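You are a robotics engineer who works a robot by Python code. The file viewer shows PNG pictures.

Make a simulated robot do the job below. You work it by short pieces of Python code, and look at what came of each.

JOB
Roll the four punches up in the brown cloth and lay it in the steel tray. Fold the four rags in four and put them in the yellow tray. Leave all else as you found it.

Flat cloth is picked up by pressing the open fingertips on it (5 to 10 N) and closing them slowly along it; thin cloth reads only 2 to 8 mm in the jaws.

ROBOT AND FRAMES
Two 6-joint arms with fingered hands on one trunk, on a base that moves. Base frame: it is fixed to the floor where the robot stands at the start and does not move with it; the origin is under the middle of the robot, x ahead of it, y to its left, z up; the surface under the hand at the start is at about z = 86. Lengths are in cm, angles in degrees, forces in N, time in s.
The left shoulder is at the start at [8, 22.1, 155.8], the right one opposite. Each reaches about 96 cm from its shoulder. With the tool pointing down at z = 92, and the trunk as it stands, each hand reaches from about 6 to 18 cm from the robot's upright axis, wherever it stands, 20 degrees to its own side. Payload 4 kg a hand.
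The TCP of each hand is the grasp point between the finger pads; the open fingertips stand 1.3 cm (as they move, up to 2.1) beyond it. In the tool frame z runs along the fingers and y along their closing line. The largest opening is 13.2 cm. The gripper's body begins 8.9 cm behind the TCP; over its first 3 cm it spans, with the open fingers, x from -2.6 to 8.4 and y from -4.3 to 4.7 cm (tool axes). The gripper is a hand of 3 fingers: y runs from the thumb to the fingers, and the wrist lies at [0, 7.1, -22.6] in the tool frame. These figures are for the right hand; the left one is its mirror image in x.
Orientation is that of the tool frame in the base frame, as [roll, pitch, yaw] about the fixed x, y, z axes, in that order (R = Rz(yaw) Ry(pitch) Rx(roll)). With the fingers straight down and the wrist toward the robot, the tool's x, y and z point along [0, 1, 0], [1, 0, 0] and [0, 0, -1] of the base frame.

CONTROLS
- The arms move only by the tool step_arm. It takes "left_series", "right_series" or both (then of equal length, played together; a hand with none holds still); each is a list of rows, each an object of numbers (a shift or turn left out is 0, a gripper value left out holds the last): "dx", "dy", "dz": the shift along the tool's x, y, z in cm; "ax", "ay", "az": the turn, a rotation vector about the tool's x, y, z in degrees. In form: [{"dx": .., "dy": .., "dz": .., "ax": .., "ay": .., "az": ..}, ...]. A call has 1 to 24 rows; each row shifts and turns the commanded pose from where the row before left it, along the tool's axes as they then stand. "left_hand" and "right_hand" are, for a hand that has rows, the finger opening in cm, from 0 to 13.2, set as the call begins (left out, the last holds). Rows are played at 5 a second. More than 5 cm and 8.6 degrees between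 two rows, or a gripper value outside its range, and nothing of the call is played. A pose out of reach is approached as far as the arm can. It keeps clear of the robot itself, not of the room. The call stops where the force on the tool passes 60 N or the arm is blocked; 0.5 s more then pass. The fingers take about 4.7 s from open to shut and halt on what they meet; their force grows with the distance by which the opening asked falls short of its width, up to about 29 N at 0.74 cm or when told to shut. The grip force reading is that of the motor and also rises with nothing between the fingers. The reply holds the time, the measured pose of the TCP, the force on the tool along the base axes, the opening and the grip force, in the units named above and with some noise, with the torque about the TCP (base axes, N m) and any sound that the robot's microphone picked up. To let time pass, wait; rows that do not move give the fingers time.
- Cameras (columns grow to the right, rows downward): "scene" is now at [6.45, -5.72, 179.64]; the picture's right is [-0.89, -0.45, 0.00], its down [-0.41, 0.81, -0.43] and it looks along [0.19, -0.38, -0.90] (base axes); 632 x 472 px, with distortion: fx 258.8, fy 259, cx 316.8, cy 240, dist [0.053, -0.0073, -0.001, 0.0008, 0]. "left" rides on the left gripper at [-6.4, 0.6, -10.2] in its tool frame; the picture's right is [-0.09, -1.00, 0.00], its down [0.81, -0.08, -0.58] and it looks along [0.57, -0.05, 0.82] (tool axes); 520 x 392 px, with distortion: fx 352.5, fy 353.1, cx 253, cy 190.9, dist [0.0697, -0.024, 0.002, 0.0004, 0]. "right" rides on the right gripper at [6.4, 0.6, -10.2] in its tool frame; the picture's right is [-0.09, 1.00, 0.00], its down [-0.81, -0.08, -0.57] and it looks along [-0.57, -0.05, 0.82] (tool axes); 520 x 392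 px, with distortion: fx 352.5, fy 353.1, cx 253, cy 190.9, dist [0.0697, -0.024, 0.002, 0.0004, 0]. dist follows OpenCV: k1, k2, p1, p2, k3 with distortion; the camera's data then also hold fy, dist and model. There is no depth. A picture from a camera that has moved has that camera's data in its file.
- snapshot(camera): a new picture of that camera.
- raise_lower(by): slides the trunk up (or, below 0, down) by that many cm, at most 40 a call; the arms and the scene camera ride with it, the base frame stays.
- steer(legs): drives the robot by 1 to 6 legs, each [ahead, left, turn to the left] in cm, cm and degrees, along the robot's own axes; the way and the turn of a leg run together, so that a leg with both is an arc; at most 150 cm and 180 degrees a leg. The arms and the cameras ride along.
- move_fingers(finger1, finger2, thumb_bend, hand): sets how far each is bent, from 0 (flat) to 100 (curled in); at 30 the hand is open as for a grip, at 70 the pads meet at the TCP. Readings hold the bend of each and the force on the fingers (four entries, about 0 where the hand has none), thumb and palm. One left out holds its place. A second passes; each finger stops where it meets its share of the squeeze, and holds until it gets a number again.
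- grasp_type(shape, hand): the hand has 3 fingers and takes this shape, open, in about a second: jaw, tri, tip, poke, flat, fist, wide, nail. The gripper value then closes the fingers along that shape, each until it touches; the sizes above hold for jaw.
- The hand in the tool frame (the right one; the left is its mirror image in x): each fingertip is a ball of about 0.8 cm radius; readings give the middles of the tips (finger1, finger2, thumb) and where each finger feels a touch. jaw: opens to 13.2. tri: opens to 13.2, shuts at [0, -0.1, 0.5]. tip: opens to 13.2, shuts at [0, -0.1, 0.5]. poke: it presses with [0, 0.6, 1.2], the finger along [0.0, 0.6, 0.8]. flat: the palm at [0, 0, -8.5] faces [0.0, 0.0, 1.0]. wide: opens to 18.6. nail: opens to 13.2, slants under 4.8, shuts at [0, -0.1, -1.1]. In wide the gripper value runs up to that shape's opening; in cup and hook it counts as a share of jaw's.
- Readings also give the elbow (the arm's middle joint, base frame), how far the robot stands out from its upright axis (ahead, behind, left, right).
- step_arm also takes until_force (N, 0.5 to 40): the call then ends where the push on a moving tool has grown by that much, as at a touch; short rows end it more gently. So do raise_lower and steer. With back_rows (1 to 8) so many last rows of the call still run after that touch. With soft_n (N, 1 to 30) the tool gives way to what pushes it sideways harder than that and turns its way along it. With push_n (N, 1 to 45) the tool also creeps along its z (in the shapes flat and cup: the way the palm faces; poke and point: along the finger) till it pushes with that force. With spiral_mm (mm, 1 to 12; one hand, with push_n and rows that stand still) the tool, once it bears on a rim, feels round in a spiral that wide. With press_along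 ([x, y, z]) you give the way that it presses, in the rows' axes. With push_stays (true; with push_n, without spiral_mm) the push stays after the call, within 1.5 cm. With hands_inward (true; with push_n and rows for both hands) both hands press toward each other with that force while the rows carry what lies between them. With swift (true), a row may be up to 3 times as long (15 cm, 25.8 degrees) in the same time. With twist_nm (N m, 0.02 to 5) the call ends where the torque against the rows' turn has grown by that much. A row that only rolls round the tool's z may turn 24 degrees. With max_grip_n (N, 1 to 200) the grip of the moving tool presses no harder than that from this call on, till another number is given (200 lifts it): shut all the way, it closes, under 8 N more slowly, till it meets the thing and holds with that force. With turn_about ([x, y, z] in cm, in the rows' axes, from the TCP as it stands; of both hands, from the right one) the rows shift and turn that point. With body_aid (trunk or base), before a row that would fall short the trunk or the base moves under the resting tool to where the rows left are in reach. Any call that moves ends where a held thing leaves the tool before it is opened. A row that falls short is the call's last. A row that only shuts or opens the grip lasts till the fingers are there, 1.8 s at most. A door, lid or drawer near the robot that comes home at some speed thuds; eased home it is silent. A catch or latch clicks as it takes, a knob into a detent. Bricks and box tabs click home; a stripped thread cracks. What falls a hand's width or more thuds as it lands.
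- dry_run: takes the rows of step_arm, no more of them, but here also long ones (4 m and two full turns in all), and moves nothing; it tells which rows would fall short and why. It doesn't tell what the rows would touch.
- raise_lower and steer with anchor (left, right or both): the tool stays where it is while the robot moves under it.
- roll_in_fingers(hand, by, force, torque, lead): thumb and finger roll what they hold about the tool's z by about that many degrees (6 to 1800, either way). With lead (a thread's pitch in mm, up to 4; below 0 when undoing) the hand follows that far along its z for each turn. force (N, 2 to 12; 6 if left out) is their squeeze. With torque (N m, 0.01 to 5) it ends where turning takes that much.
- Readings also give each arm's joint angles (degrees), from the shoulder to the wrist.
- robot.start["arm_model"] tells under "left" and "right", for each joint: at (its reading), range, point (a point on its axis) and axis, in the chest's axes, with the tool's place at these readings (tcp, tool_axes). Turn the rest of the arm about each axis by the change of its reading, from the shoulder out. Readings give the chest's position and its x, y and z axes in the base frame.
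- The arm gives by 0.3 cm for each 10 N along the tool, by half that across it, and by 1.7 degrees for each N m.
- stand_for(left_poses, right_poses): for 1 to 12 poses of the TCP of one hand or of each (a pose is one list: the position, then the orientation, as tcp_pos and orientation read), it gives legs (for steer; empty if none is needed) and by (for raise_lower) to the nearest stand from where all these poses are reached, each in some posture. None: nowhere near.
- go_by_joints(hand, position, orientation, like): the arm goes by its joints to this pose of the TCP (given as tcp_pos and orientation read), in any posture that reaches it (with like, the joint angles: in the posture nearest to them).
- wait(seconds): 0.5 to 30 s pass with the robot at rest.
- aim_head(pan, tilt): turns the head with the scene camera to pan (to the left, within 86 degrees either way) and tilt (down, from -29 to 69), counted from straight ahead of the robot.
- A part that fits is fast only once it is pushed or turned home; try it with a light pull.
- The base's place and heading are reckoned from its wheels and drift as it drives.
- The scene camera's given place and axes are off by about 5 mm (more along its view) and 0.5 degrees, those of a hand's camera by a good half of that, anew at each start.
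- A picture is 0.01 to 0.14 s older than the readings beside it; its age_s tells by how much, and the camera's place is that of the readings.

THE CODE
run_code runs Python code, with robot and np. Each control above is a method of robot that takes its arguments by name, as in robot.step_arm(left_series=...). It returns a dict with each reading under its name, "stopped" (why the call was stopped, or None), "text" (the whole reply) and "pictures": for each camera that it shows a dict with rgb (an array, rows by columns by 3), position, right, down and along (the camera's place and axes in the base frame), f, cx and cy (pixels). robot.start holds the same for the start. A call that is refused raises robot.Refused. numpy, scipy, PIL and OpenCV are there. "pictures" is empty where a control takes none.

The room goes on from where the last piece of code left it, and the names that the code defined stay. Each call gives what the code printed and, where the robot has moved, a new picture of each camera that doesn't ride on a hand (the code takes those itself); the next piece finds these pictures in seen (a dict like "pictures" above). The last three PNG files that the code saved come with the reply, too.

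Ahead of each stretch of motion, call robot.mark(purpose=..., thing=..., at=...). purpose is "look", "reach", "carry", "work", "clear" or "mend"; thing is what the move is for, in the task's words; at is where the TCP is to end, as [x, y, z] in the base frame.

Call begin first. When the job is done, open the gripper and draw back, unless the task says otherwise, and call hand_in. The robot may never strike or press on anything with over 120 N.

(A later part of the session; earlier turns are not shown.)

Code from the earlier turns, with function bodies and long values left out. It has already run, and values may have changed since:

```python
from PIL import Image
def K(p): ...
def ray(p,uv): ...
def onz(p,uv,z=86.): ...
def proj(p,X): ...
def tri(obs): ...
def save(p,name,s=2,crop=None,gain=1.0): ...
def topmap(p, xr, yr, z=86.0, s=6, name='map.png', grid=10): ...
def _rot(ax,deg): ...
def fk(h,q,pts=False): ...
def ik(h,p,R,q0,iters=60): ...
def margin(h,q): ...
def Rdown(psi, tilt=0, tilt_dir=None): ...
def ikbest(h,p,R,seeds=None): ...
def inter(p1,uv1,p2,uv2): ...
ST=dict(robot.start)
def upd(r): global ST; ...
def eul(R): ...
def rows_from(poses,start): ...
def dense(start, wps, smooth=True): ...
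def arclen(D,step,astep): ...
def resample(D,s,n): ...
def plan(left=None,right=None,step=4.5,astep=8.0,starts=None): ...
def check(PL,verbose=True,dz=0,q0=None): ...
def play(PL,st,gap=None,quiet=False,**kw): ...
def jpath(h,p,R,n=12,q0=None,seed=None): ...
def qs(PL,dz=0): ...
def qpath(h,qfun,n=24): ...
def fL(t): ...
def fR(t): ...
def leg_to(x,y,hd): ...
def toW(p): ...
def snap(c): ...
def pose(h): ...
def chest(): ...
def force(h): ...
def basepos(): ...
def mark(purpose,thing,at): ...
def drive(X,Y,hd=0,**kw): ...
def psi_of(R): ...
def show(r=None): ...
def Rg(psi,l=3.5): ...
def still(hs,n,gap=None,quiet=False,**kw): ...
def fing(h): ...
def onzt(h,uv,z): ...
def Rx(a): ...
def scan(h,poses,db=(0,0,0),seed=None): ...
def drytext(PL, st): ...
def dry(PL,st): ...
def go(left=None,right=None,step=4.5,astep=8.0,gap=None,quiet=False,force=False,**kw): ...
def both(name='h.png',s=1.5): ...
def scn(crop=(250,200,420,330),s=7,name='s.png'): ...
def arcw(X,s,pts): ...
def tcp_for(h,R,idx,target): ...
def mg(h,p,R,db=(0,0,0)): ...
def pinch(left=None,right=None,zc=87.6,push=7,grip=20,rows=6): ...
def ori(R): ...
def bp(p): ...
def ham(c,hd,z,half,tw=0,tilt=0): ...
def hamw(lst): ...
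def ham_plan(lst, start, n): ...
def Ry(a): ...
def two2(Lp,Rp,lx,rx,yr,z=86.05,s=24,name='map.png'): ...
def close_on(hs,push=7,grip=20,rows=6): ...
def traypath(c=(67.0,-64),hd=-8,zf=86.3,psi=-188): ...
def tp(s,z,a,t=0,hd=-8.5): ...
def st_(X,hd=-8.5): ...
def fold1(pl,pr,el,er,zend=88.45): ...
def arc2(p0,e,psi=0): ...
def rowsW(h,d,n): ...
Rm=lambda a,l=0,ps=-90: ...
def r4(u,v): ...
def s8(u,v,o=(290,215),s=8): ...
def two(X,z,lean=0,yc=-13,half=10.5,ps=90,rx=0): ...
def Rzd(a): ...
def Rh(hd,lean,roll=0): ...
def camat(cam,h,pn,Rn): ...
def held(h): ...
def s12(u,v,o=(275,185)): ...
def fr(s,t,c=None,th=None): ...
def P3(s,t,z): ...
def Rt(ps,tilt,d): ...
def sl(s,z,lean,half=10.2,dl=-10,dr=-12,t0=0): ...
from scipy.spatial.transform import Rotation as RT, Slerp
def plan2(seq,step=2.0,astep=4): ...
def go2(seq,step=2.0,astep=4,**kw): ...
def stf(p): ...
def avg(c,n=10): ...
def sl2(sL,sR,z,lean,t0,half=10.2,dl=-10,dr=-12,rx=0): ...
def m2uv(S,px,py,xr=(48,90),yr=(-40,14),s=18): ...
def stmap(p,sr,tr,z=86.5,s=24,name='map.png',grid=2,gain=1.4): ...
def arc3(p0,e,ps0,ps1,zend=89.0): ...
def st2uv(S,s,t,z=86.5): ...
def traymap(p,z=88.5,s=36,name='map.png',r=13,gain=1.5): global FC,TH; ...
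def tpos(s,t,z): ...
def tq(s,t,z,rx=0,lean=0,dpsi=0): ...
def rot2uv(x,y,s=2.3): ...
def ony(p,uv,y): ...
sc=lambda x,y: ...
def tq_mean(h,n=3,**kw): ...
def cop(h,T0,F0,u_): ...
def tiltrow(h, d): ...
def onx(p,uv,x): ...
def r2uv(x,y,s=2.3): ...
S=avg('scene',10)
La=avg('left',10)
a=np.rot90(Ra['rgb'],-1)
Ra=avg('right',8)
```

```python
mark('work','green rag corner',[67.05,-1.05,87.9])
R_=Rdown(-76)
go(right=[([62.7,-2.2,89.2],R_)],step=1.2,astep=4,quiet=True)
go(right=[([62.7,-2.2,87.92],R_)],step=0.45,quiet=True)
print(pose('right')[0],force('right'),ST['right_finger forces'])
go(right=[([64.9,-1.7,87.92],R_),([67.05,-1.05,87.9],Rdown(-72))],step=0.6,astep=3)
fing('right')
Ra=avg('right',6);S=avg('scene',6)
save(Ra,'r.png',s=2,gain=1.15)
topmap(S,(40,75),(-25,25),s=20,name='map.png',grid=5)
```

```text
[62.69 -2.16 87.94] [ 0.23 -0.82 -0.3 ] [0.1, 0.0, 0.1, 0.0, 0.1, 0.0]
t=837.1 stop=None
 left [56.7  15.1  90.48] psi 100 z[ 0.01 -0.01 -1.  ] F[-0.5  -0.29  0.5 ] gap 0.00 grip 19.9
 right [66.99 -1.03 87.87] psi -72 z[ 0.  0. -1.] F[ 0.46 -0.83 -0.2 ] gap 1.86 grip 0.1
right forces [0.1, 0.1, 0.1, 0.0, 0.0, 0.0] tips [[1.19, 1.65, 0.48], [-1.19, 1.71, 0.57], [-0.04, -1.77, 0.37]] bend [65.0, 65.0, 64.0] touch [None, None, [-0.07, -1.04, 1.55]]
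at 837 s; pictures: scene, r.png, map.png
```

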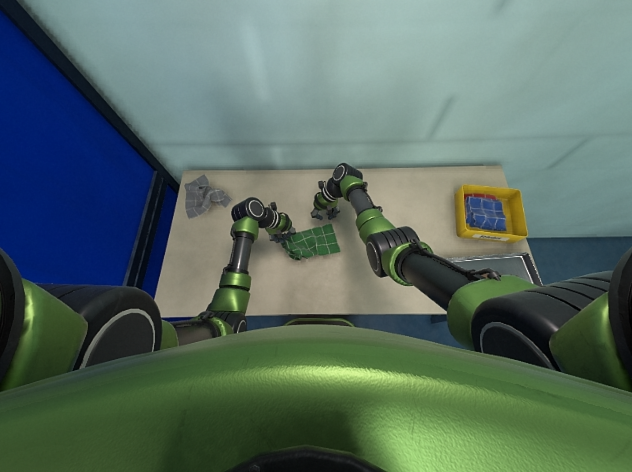

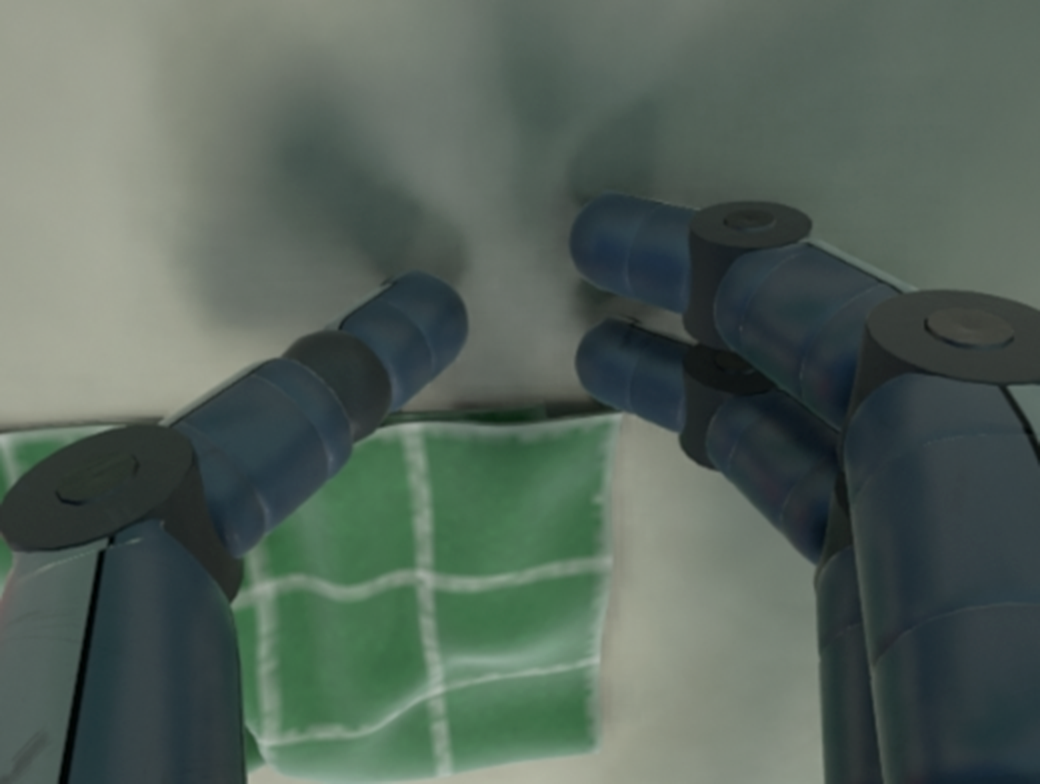

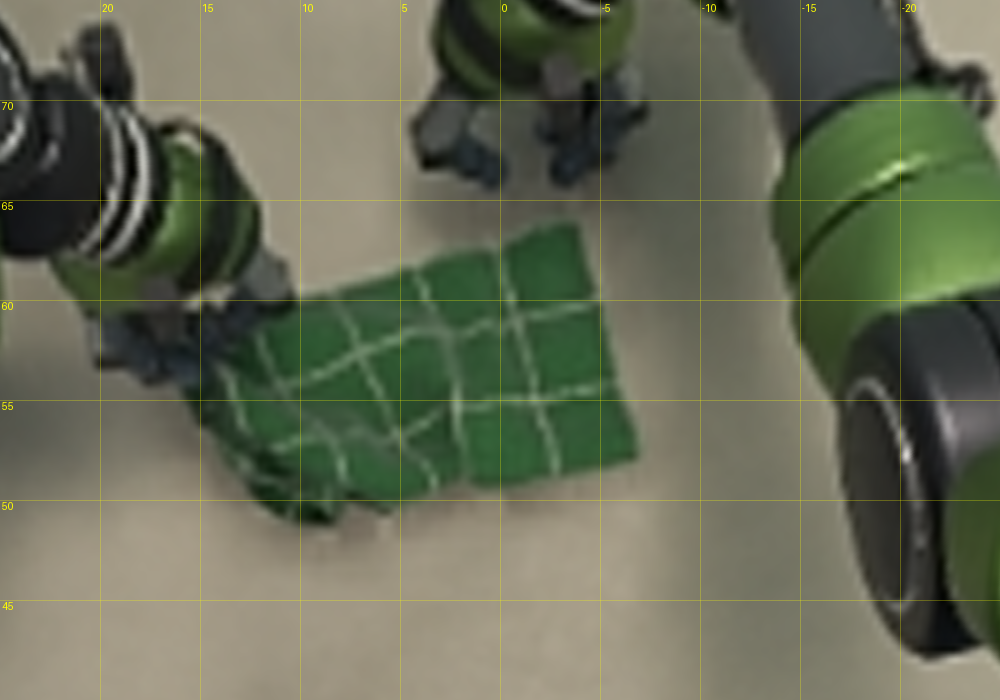

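```python
mark('mend','green rag corner',[66.8,-1.0,87.6])
R_=Rdown(-76)
go(right=[([65.6,-1.3,89.0],Rdown(-74)),([63.3,-1.9,89.1],R_),([62.5,-2.15,88.2],R_)],step=1.3,astep=4,quiet=True)
T0,F0=tq_mean('right');print(F0)
go(right=[([62.5,-2.15,87.62],R_)],step=0.25,quiet=True)
print(pose('right')[0],force('right'),ST['right_finger forces'])
Ra=avg('right',3);a0=Ra['rgb']
go(right=[([64.3,-1.75,87.62],R_)],step=0.5,astep=3)
fing('right')
Ra=avg('right',3)
save(np.hstack([a0,Ra['rgb']]),'r.png',s=1.5,gain=1.15)
```

```text
[ 0.65 -0.48 -0.2 ]
[62.51 -2.19 87.67] [ 0.51 -0.74  0.4 ] [0.0, 0.0, 0.1, 0.0, 0.0, 0.0]
t=842.3 stop=None
 left [56.69 15.1  90.47] psi 100 z[ 0.01 -0.01 -1.  ] F[-0.98  0.09 -0.2 ] gap 0.00 grip 19.5
 right [64.29 -1.72 87.63] psi -76 z[-0.  0. -1.] F[-0.57 -0.83  1.8 ] gap 1.83 grip 0.1
right forces [0.0, 0.0, 0.0, 0.0, 0.0, 0.0] tips [[1.19, 1.65, 0.48], [-1.19, 1.71, 0.57], [-0.04, -1.77, 0.37]] bend [65.0, 65.0, 65.0] touch [None, None, [-0.07, -1.04, 1.55]]
at 842 s; pictures: scene, r.png
```

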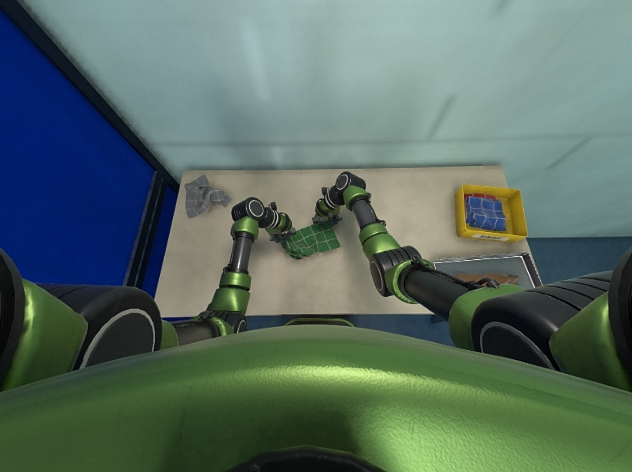

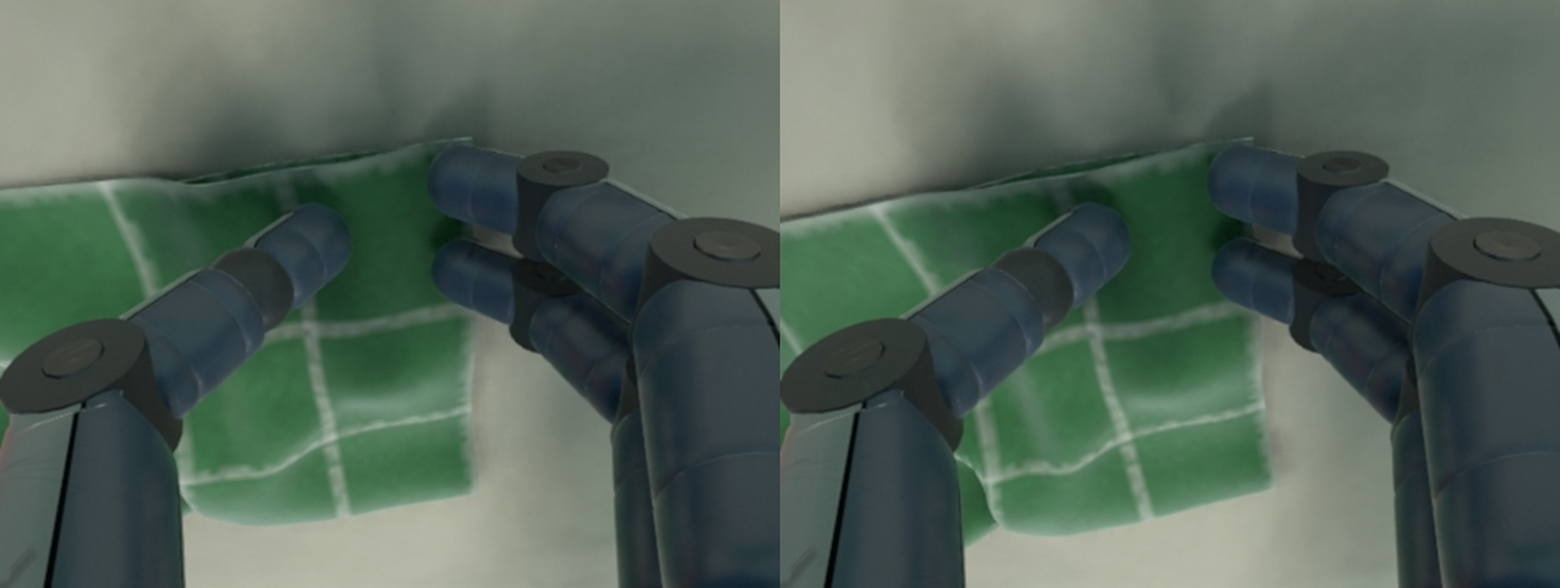

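```python
def rotx(a): return RT.from_euler('x',a,degrees=True).as_matrix()
def tipose(tip,R,off=(0,1.68,0.52)): return (np.array(tip)-R@np.array(off),R)
p,R=pose('right');p=np.array([p[0],p[1],87.6]);tip=p+R@[0,1.68,0.52];print(tip)
mark('work','green rag corner',[68.3,0.3,88])
R2=Rdown(-76)@rotx(16)
go(right=[tipose(tip,R2)],step=0.5,astep=4,quiet=True)
print(force('right'))
go(right=[tipose(tip+[2.0,0.9,0],Rdown(-72)@rotx(16))],step=0.5,astep=3)
Ra=avg('right',3);S=avg('scene',6)
save(Ra,'r.png',s=2,gain=1.25)
topmap(S,(40,75),(-25,25),s=20,name='map.png',grid=5)
```

```text
[64.69 -3.35 87.07]
[ 0.53 -0.07  0.3 ]
t=846.1 stop=None
 left [56.7  15.08 90.48] psi 100 z[ 0.01 -0.01 -1.  ] F[-0.67  0.03  0.2 ] gap 0.00 grip 20.0
 right [66.2  -1.1  88.07] psi -72 z[-0.08  0.26 -0.96] F[ 0.53 -0.07 -0.7 ] gap 1.71 grip 0.0
at 846 s; pictures: scene, r.png, map.png
```

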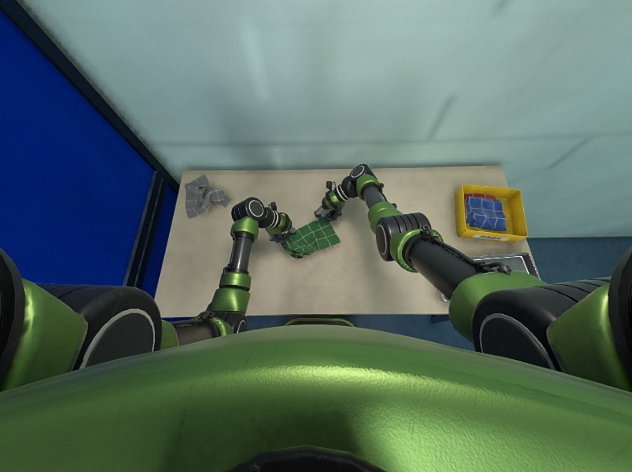

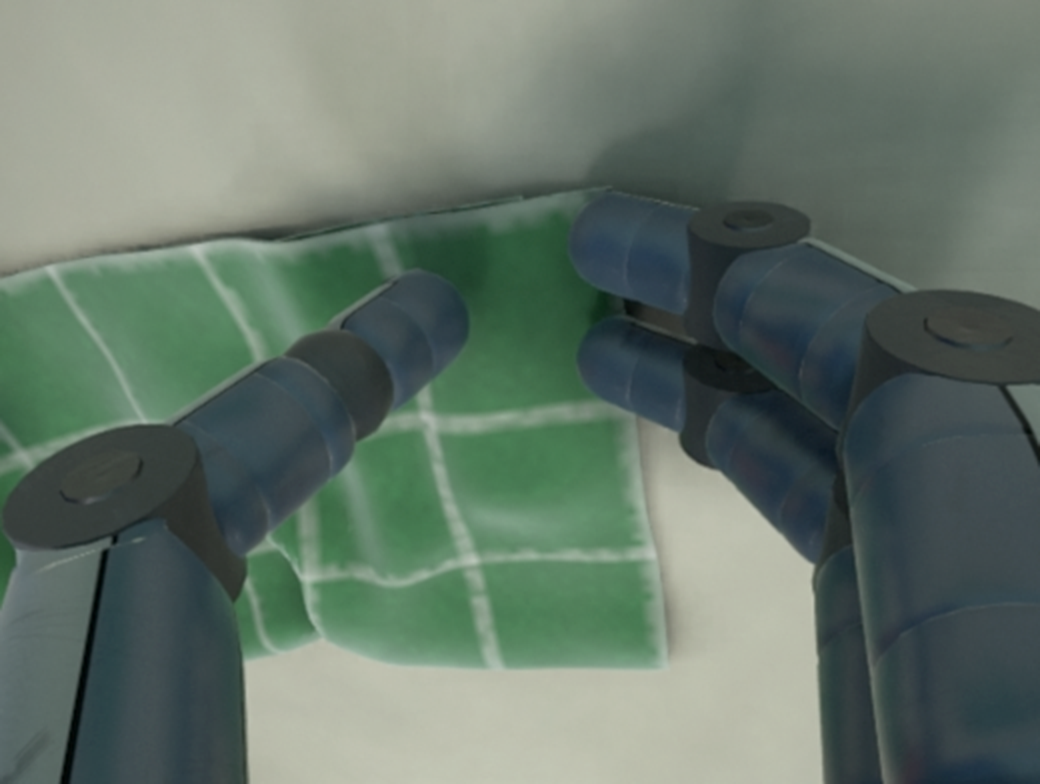

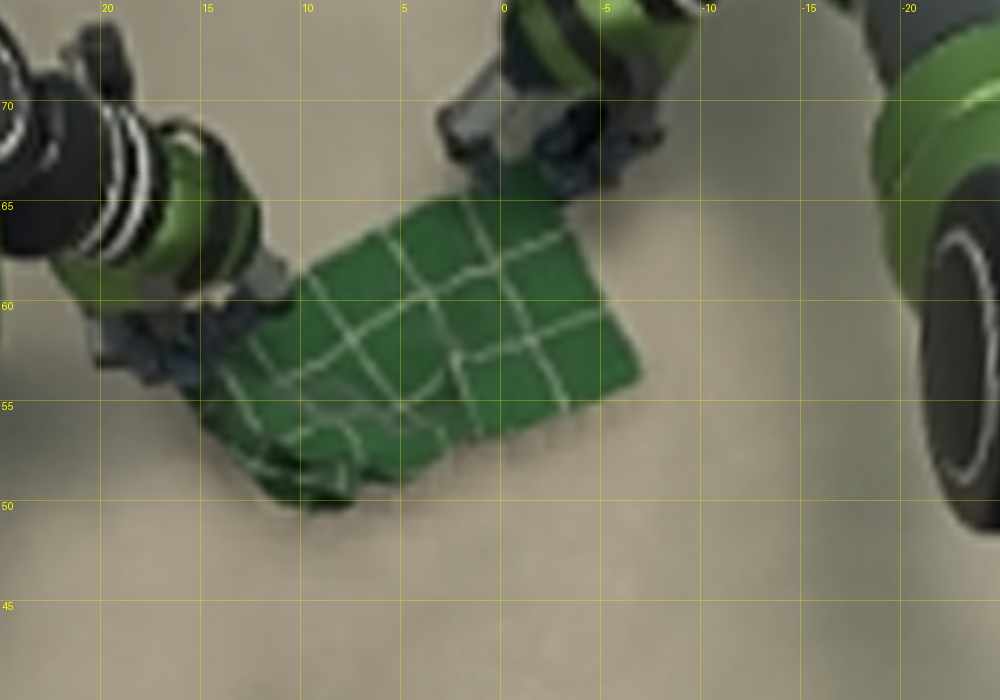

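```python
mark('mend','green rag corner',[55.3,17.3,93.5])
go(left=[([56.2,15.9,88.7],Rdown(106))],step=0.7,astep=3,quiet=True)
go(left=[([56.1,16.2,88.5],Rdown(108))],step=0.08,astep=0.5,gap={'left':2.6},quiet=True)
print(ST['left_finger_gap'])
go(left=[([55.6,17.3,87.9],Rdown(110)),([54.4,20.0,87.85],Rdown(112)),([54.3,20.3,89.5],Rdown(112)),([55.3,17.3,93.5],Rdown(112))],step=0.9,astep=3)
La=avg('left',8);S=avg('scene',8)
save(La,'l.png',s=2,gain=1.15)
topmap(La,(44,66),(0,26),z=86.5,s=36,name='m2.png',grid=2)
topmap(S,(40,75),(-15,35),s=20,name='map.png',grid=5)
```

```text
2.73
t=852.4 stop=None
 left [55.19 17.33 93.55] psi 112 z[ 0. -0. -1.] F[-0.22  0.01 -0.7 ] gap 2.73 grip 0.1
 right [66.17 -1.06 88.06] psi -72 z[-0.08  0.26 -0.96] F[ 0.98 -0.09 -0.5 ] gap 1.68 grip 0.1
at 852 s; pictures: scene, l.png, m2.png, map.png
```

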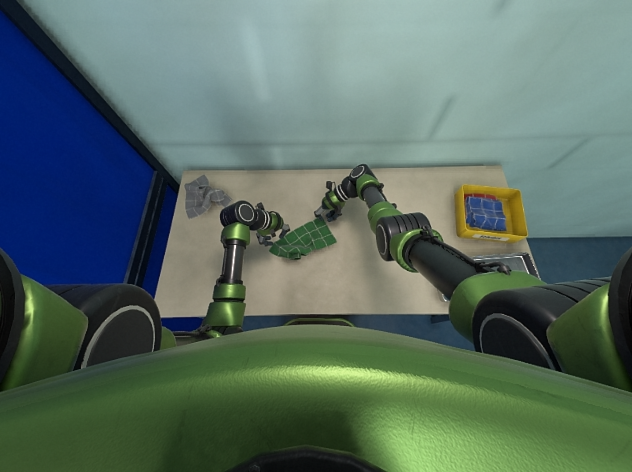

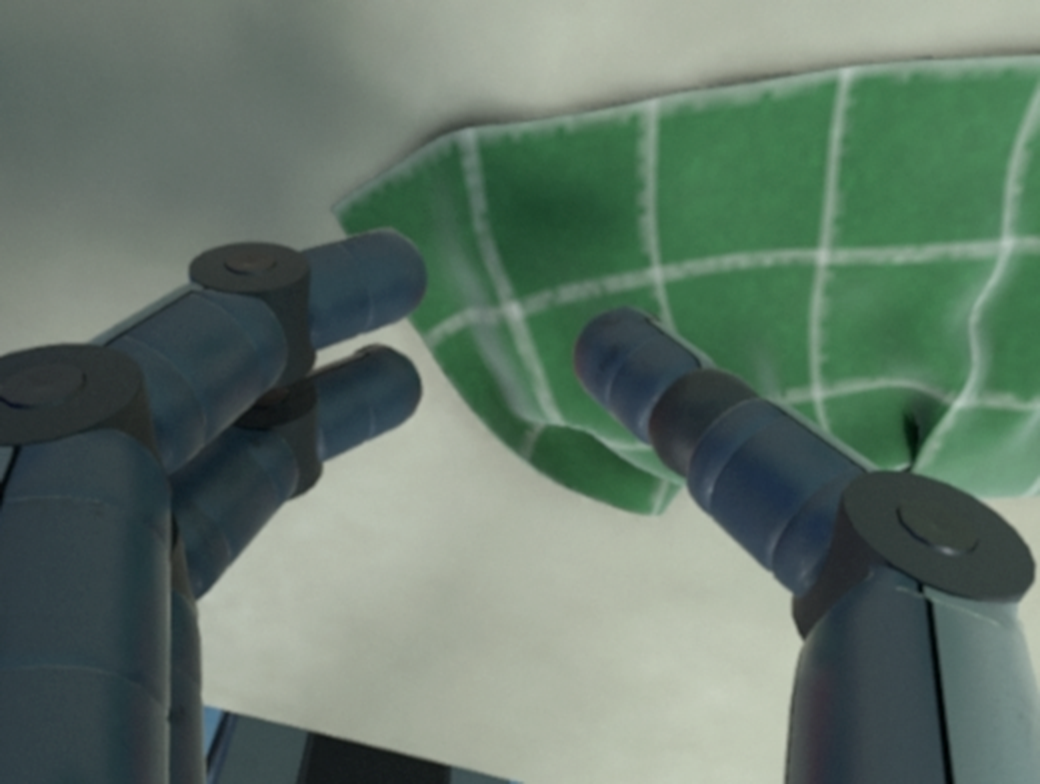

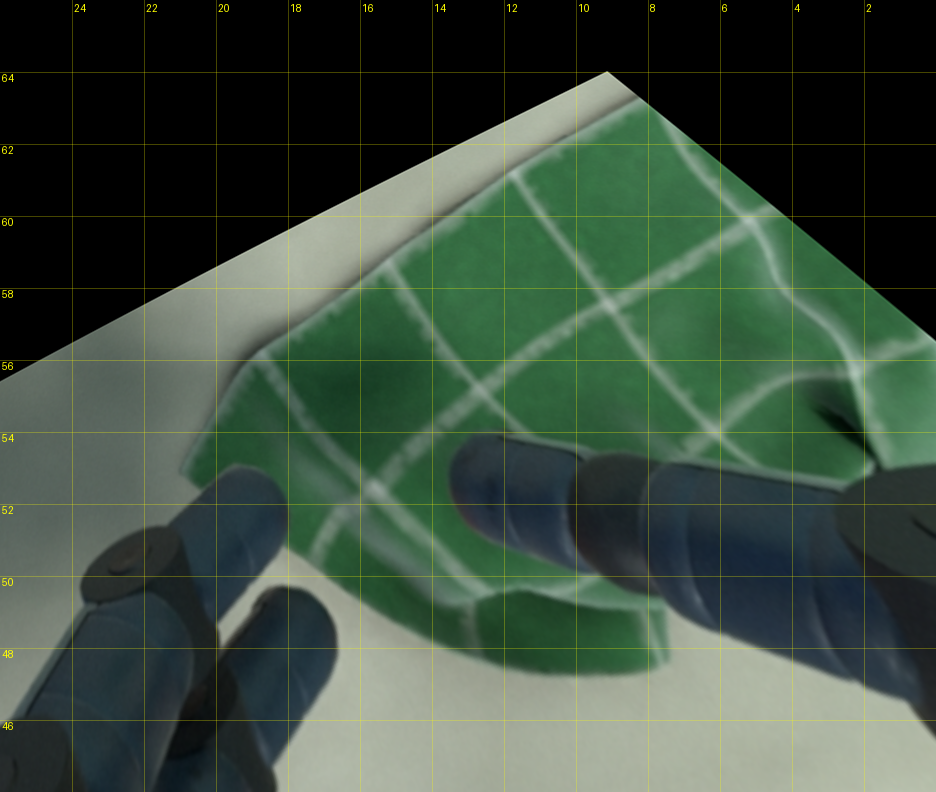

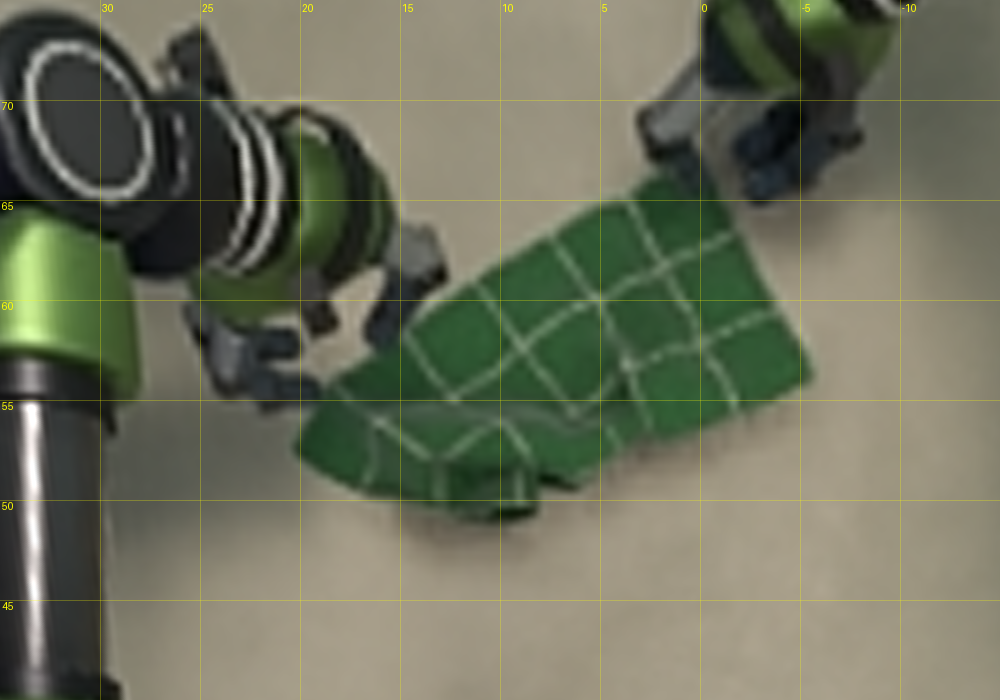

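```python
A=np.array([52.7,20.8]);ps=142;u=np.array([np.cos(np.radians(ps)),np.sin(np.radians(ps))]);n=np.array([u[1],-u[0]])
q=A-2.1*u-1.4*n;print(q,n)
mark('reach','green rag corner',[q[0],q[1],87.6])
go(left=[([54,18,91.3],Rdown(132)),([q[0],q[1],89.2],Rdown(ps))],right=[([65.5,-3,92],Rdown(-75)@rotx(18)),([64,-7,96],Rx(22)@Ry(12)@Rdown(-80))],step=2,astep=6,gap={'left':1.6},quiet=True)
pinch(left=(q,Rdown(ps)))
print(held('left'))
mark('work','green rag',[54.5,16.5,94])
go(left=[([q[0]+0.2,q[1]-0.3,90],Rdown(ps-3)),([54.8,16.3,94],Rdown(130))],step=1.5)
print(held('left'));fing('left')
La=avg('left',3);Ra=avg('right',3);save(np.hstack([La['rgb'],Ra['rgb']]),'h.png',s=1.7,gain=1.15)
```

```text
[53.49 18.4 ] [0.62 0.79]
pressed {'left': (array([53.54, 18.38, 87.53]), array([-0.4 , -0.92,  8.2 ]))}
t=861.1 stop=None
 left [53.59 18.37 87.53] psi 142 z[ 0.  0. -1.] F[-0.11  0.63  5.5 ] gap 0.00 grip 20.0
 right [63.95 -7.03 96.11] psi -79 z[ 0.2   0.37 -0.91] F[ 0.48 -0.38 -0.8 ] gap 1.68 grip 0.1
1.18
t=863.2 stop=None
 left [54.67 16.38 93.8 ] psi 130 z[-0. -0. -1.] F[0.01 0.22 0.3 ] gap 0.00 grip 20.2
 right [63.94 -7.02 96.1 ] psi -79 z[ 0.2   0.37 -0.91] F[ 0.66 -0.25 -1.  ] gap 1.68 grip 0.1
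0.8
left forces [0.0, 0.0, 0.1, 0.0, 0.0, 0.0] tips [[-1.18, 0.59, 0.53], [1.23, 0.0, 0.25], [-0.03, -0.51, 0.22]] bend [71.0, 73.0, 73.0] touch [None, [0.99, 0.12, 1.17], None]
at 864 s; pictures: scene, h.png
```

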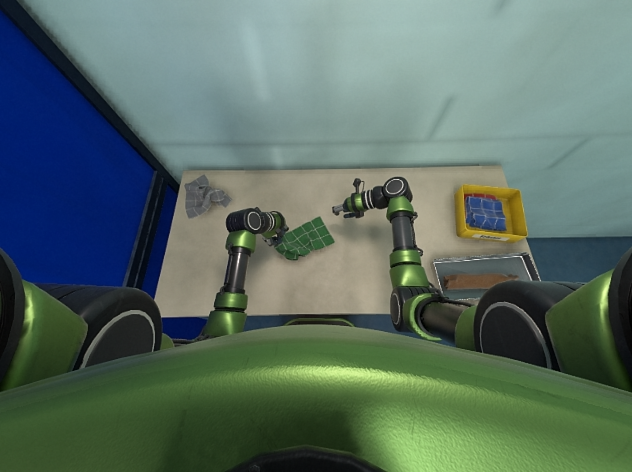

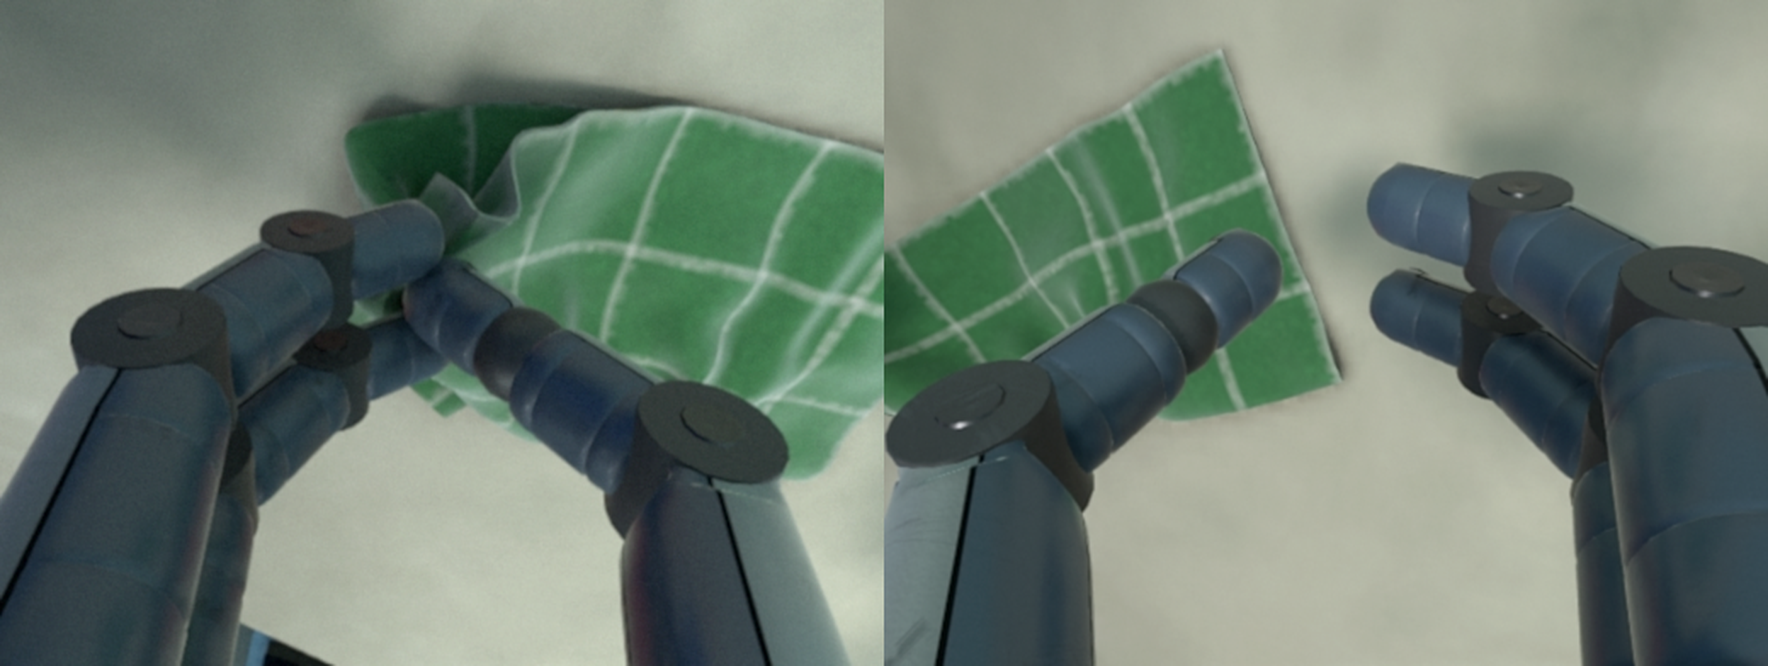

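```python
mark('work','green rag',[61.5,5,122])
go(left=[([57,12,102],Rdown(116,6,0)),([60,7,112],Rdown(103,18,0)),([61.5,5,122],Rdown(95,29,0))],
   right=[([61.5,-14,100],Rx(44)@Ry(27)@Rdown(-85)),([58,-22,107],Rx(70)@Ry(44)@Rdown(-90))],step=2.0,astep=5,gap={'right':12})
print(held('left'))
La=avg('left',4);S=avg('scene',10);Ra=avg('right',6)
Image.fromarray(np.rot90(Ra['rgb'],-1)).resize((int(392*2.3),int(520*2.3)),Image.LANCZOS).save('r.png')
save(La,'l.png',s=2,gain=1.15)
uvS=proj(S,[[61,5,105]])[0];x0,y0=int(uvS[0])-45,int(uvS[1])-45
save(S,'s.png',s=9,crop=(x0,y0,x0+90,y0+90),gain=1.4)
```

```text
t=868.3 stop=None
 left [ 61.5    5.06 121.97] psi 95 z[ 0.48  0.   -0.88] F[-2.88  3.88  1.4 ] gap 0.00 grip 20.2
 right [ 57.94 -22.   106.94] psi -90 z[ 0.69  0.68 -0.25] F[ 1.3   0.08 -2.4 ] gap 11.92 grip 0.0
0.77
at 870 s; pictures: scene, r.png, l.png, s.png
```

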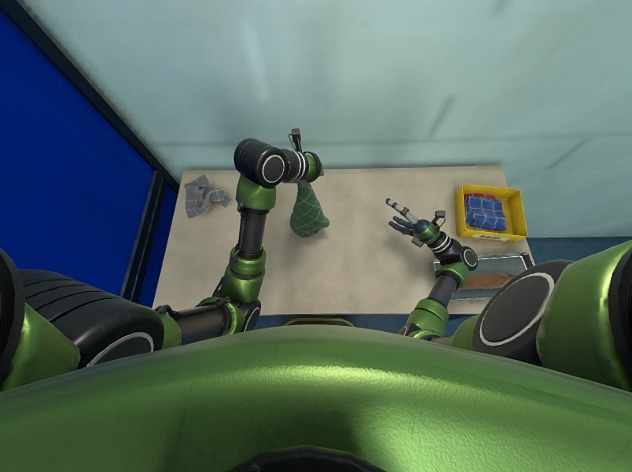

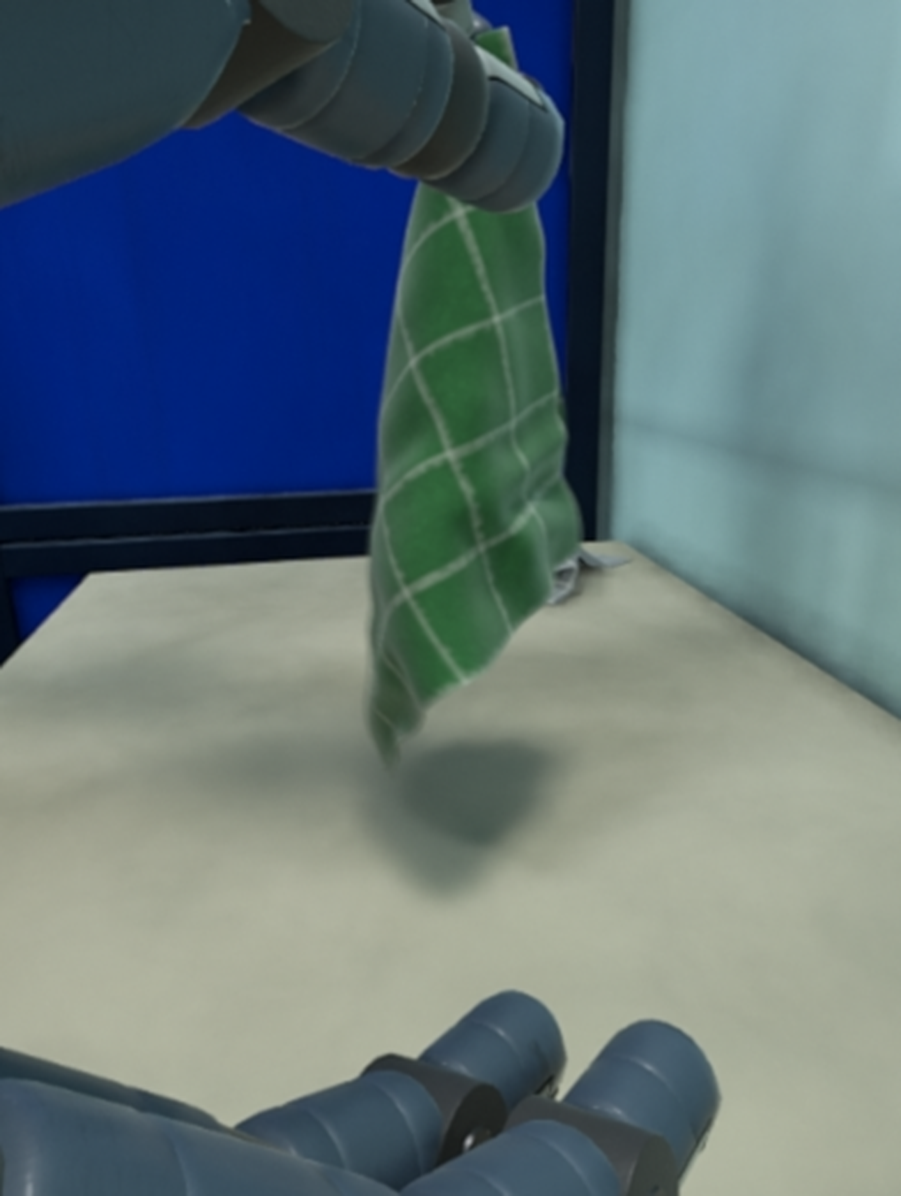

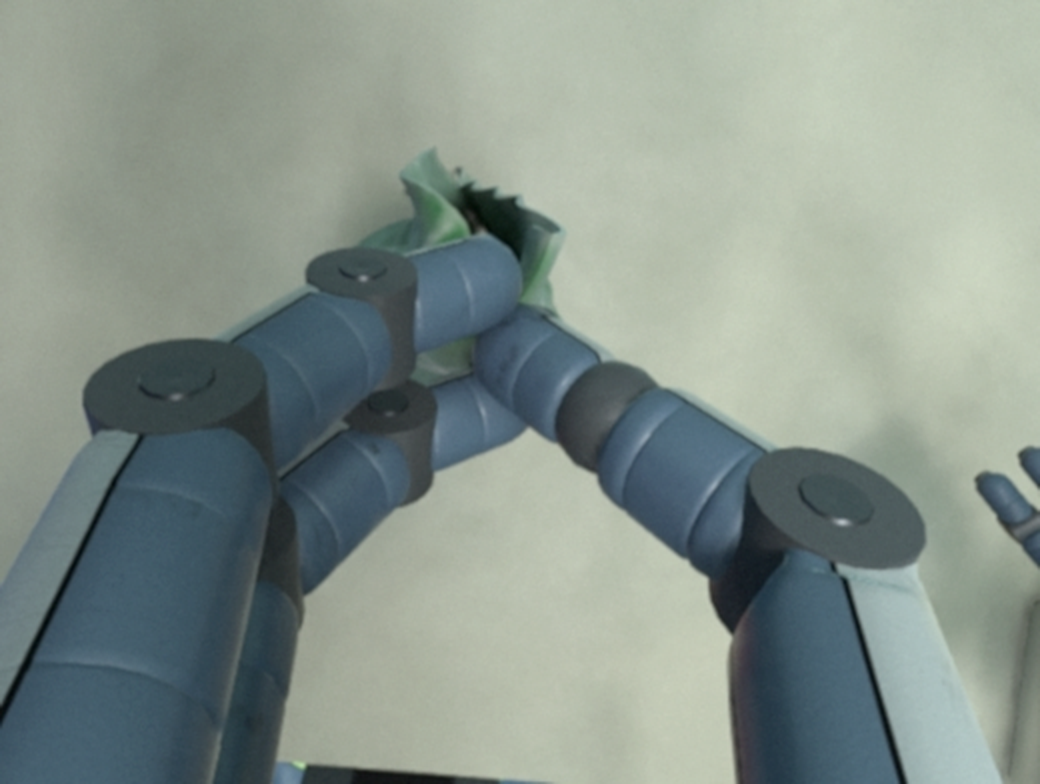

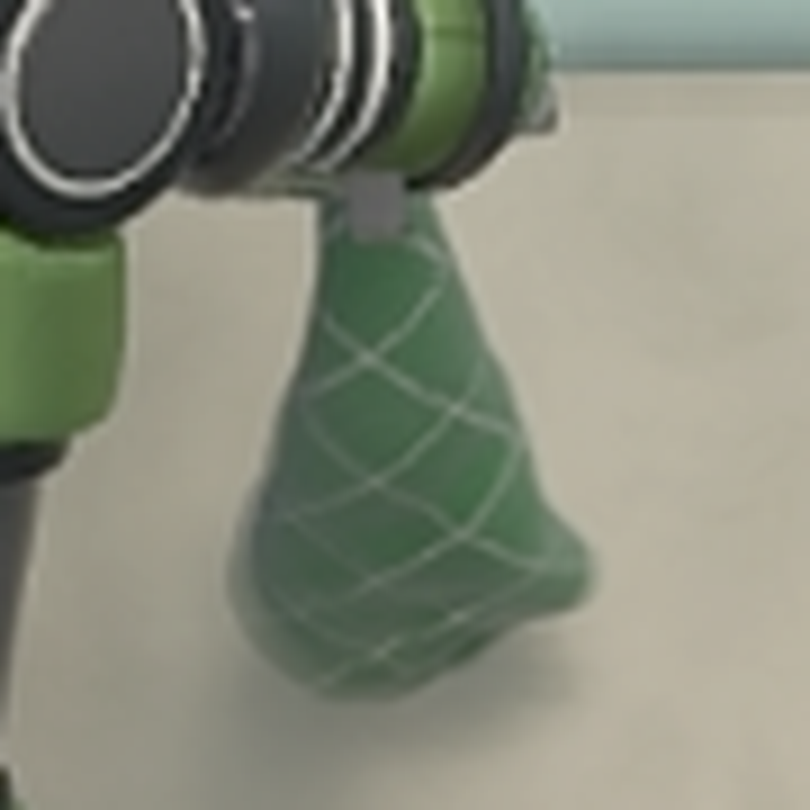

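```python
import time
time.sleep(2)
La=avg('left',8);S=avg('scene',8);Ra=avg('right',8)
Image.fromarray(np.rot90(Ra['rgb'],-1)).crop((120,60,300,360)).resize((720,1200),Image.LANCZOS).save('r.png')
save(La,'l.png',s=7,crop=(160,50,310,200),gain=1.15)
save(S,'s.png',s=9,crop=(x0,y0,x0+90,y0+90),gain=1.4)
```

```text
at 872 s; pictures: r.png, l.png, s.png
```

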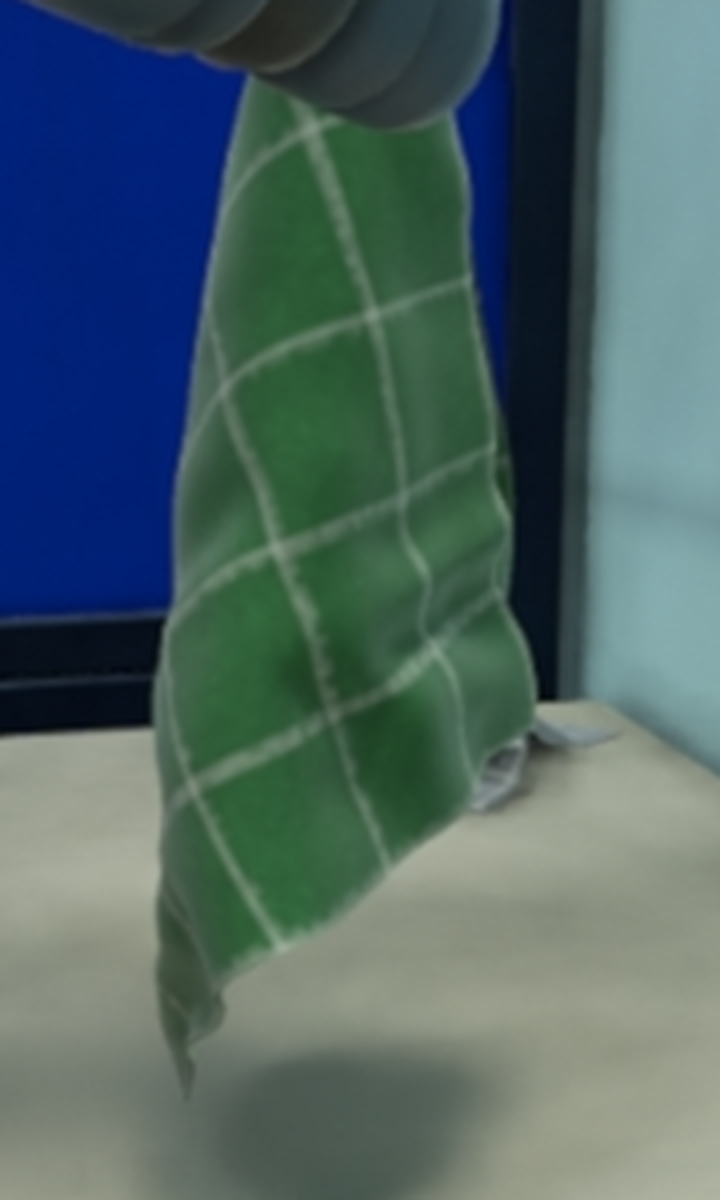

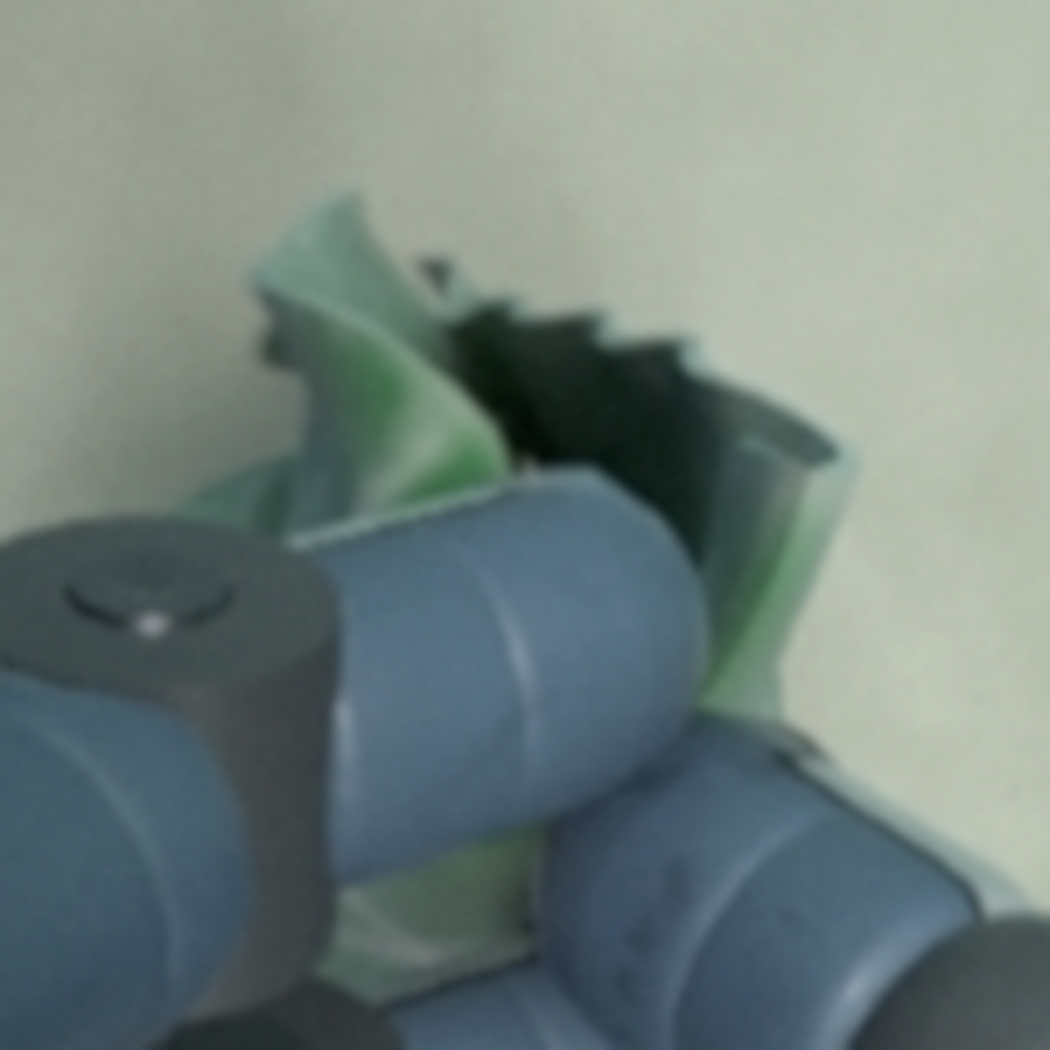

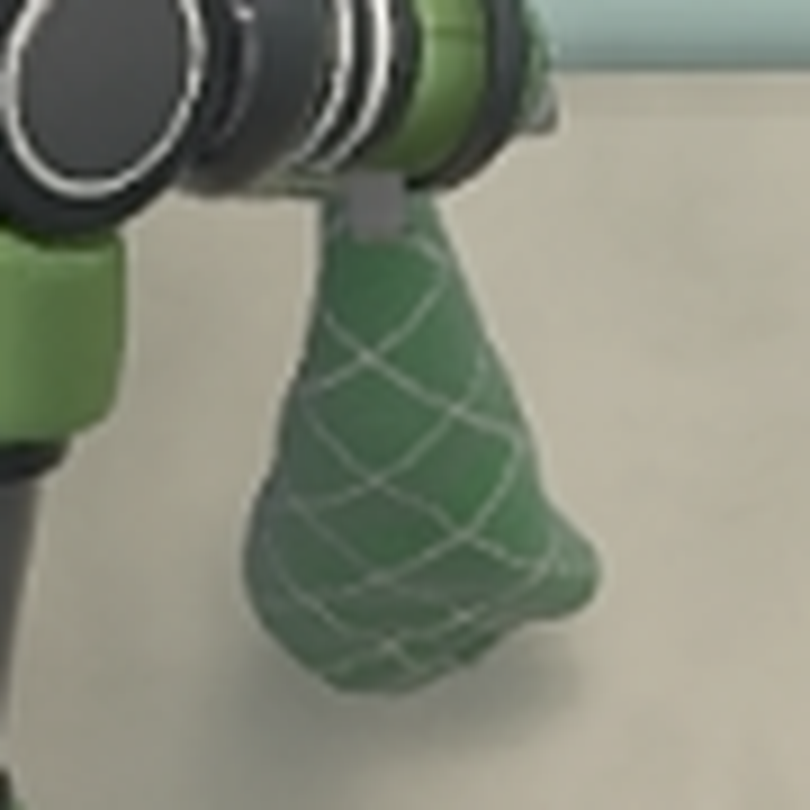

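```python
rc=lambda x,y:r2uv(120+x/4,60+y/4,1)
lc=lambda x,y:(160+x/7,50+y/7)
sc=lambda x,y:(x0+x/9,y0+y/9)
print('B1',tri([(Ra,rc(535,722)),(La,lc(430,262))]))
print('C',[np.round(onz(La,lc(270,345),z),1) for z in (98,100,102)],[np.round(onz(La,lc(345,195),z),1) for z in (102,106,110)])
print('B2',tri([(Ra,rc(188,1100)),(S,sc(370,690))]),tri([(Ra,rc(188,1100)),(S,sc(330,690))]))
print('bulge',tri([(Ra,rc(280,948)),(S,sc(595,590))]))
print('cross',tri([(Ra,rc(225,392)),(S,sc(457,410))]),tri([(Ra,rc(172,630)),(S,sc(462,537))]))
```

```text
B1 (array([68.36,  6.96, 99.2 ]), [0.4566249486439353, 0.45662494864392655])
C [array([66.6,  9.2, 98. ]), array([ 66.4,   9. , 100. ]), array([ 66.1,   8.8, 102. ])] [array([ 68.1,   8.2, 102. ]), array([ 67.3,   7.9, 106. ]), array([ 66.6,   7.6, 110. ])]
B2 (array([57.43,  7.14, 87.31]), [0.27204458501274137, 0.27204458501275336]) (array([57.66,  8.89, 86.38]), [0.12502003249108054, 0.1250200324910841])
bulge (array([58.73, -2.15, 96.14]), [0.9051746479015238, 0.9051746479015301])
cross (array([ 58.94,   3.02, 109.14]), [0.3921030927959035, 0.3921030927959156]) (array([ 57.18,   2.96, 103.21]), [0.5345031934246055, 0.5345031934245894])
at 872 s; pictures: none, as the robot has not moved
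```

```python
mark('work','green rag',[50,6,110])
Rq=lambda lean,ps=62,d=-30:Rdown(ps,lean,d)
W=[([64.5,3,122.5],Rq(29,76,-17)),([65.5,2,122],Rq(29)),([63,2.4,119.5],Rq(28)),([58.5,3.4,117],Rq(28)),([54,4.6,113.8],Rq(27)),([50,6,110],Rq(26))]
PL,st=plan(W,None,1.3,3.5);print(drytext(PL,st));check(PL)
go(left=W,step=1.3,astep=3.5)
print(held('left'))
La=avg('left',4);S=avg('scene',8);Ra=avg('right',6)
Image.fromarray(np.rot90(Ra['rgb'],-1)).resize((int(392*2.3),int(520*2.3)),Image.LANCZOS).save('r.png')
save(La,'l.png',s=2,gain=1.15)
topmap(S,(40,80),(-20,30),s=20,name='map.png',grid=5)
```

```text
every row is in reach
left rows 25 min margin 8 err 0.02 maxjump 3 end q [-14. -13.   0. 129.  46. -98.  81.]
t=878.3 stop=None
 left [ 49.99   5.99 109.95] psi 62 z[ 0.38 -0.22 -0.9 ] F[-5.17  4.7   4.1 ] gap 0.00 grip 19.9
 right [ 57.96 -21.93 106.96] psi -90 z[ 0.69  0.68 -0.25] F[ 1.12 -0.05 -2.1 ] gap 11.92 grip 0.1
0.77
at 879 s; pictures: scene, r.png, l.png, map.png
```

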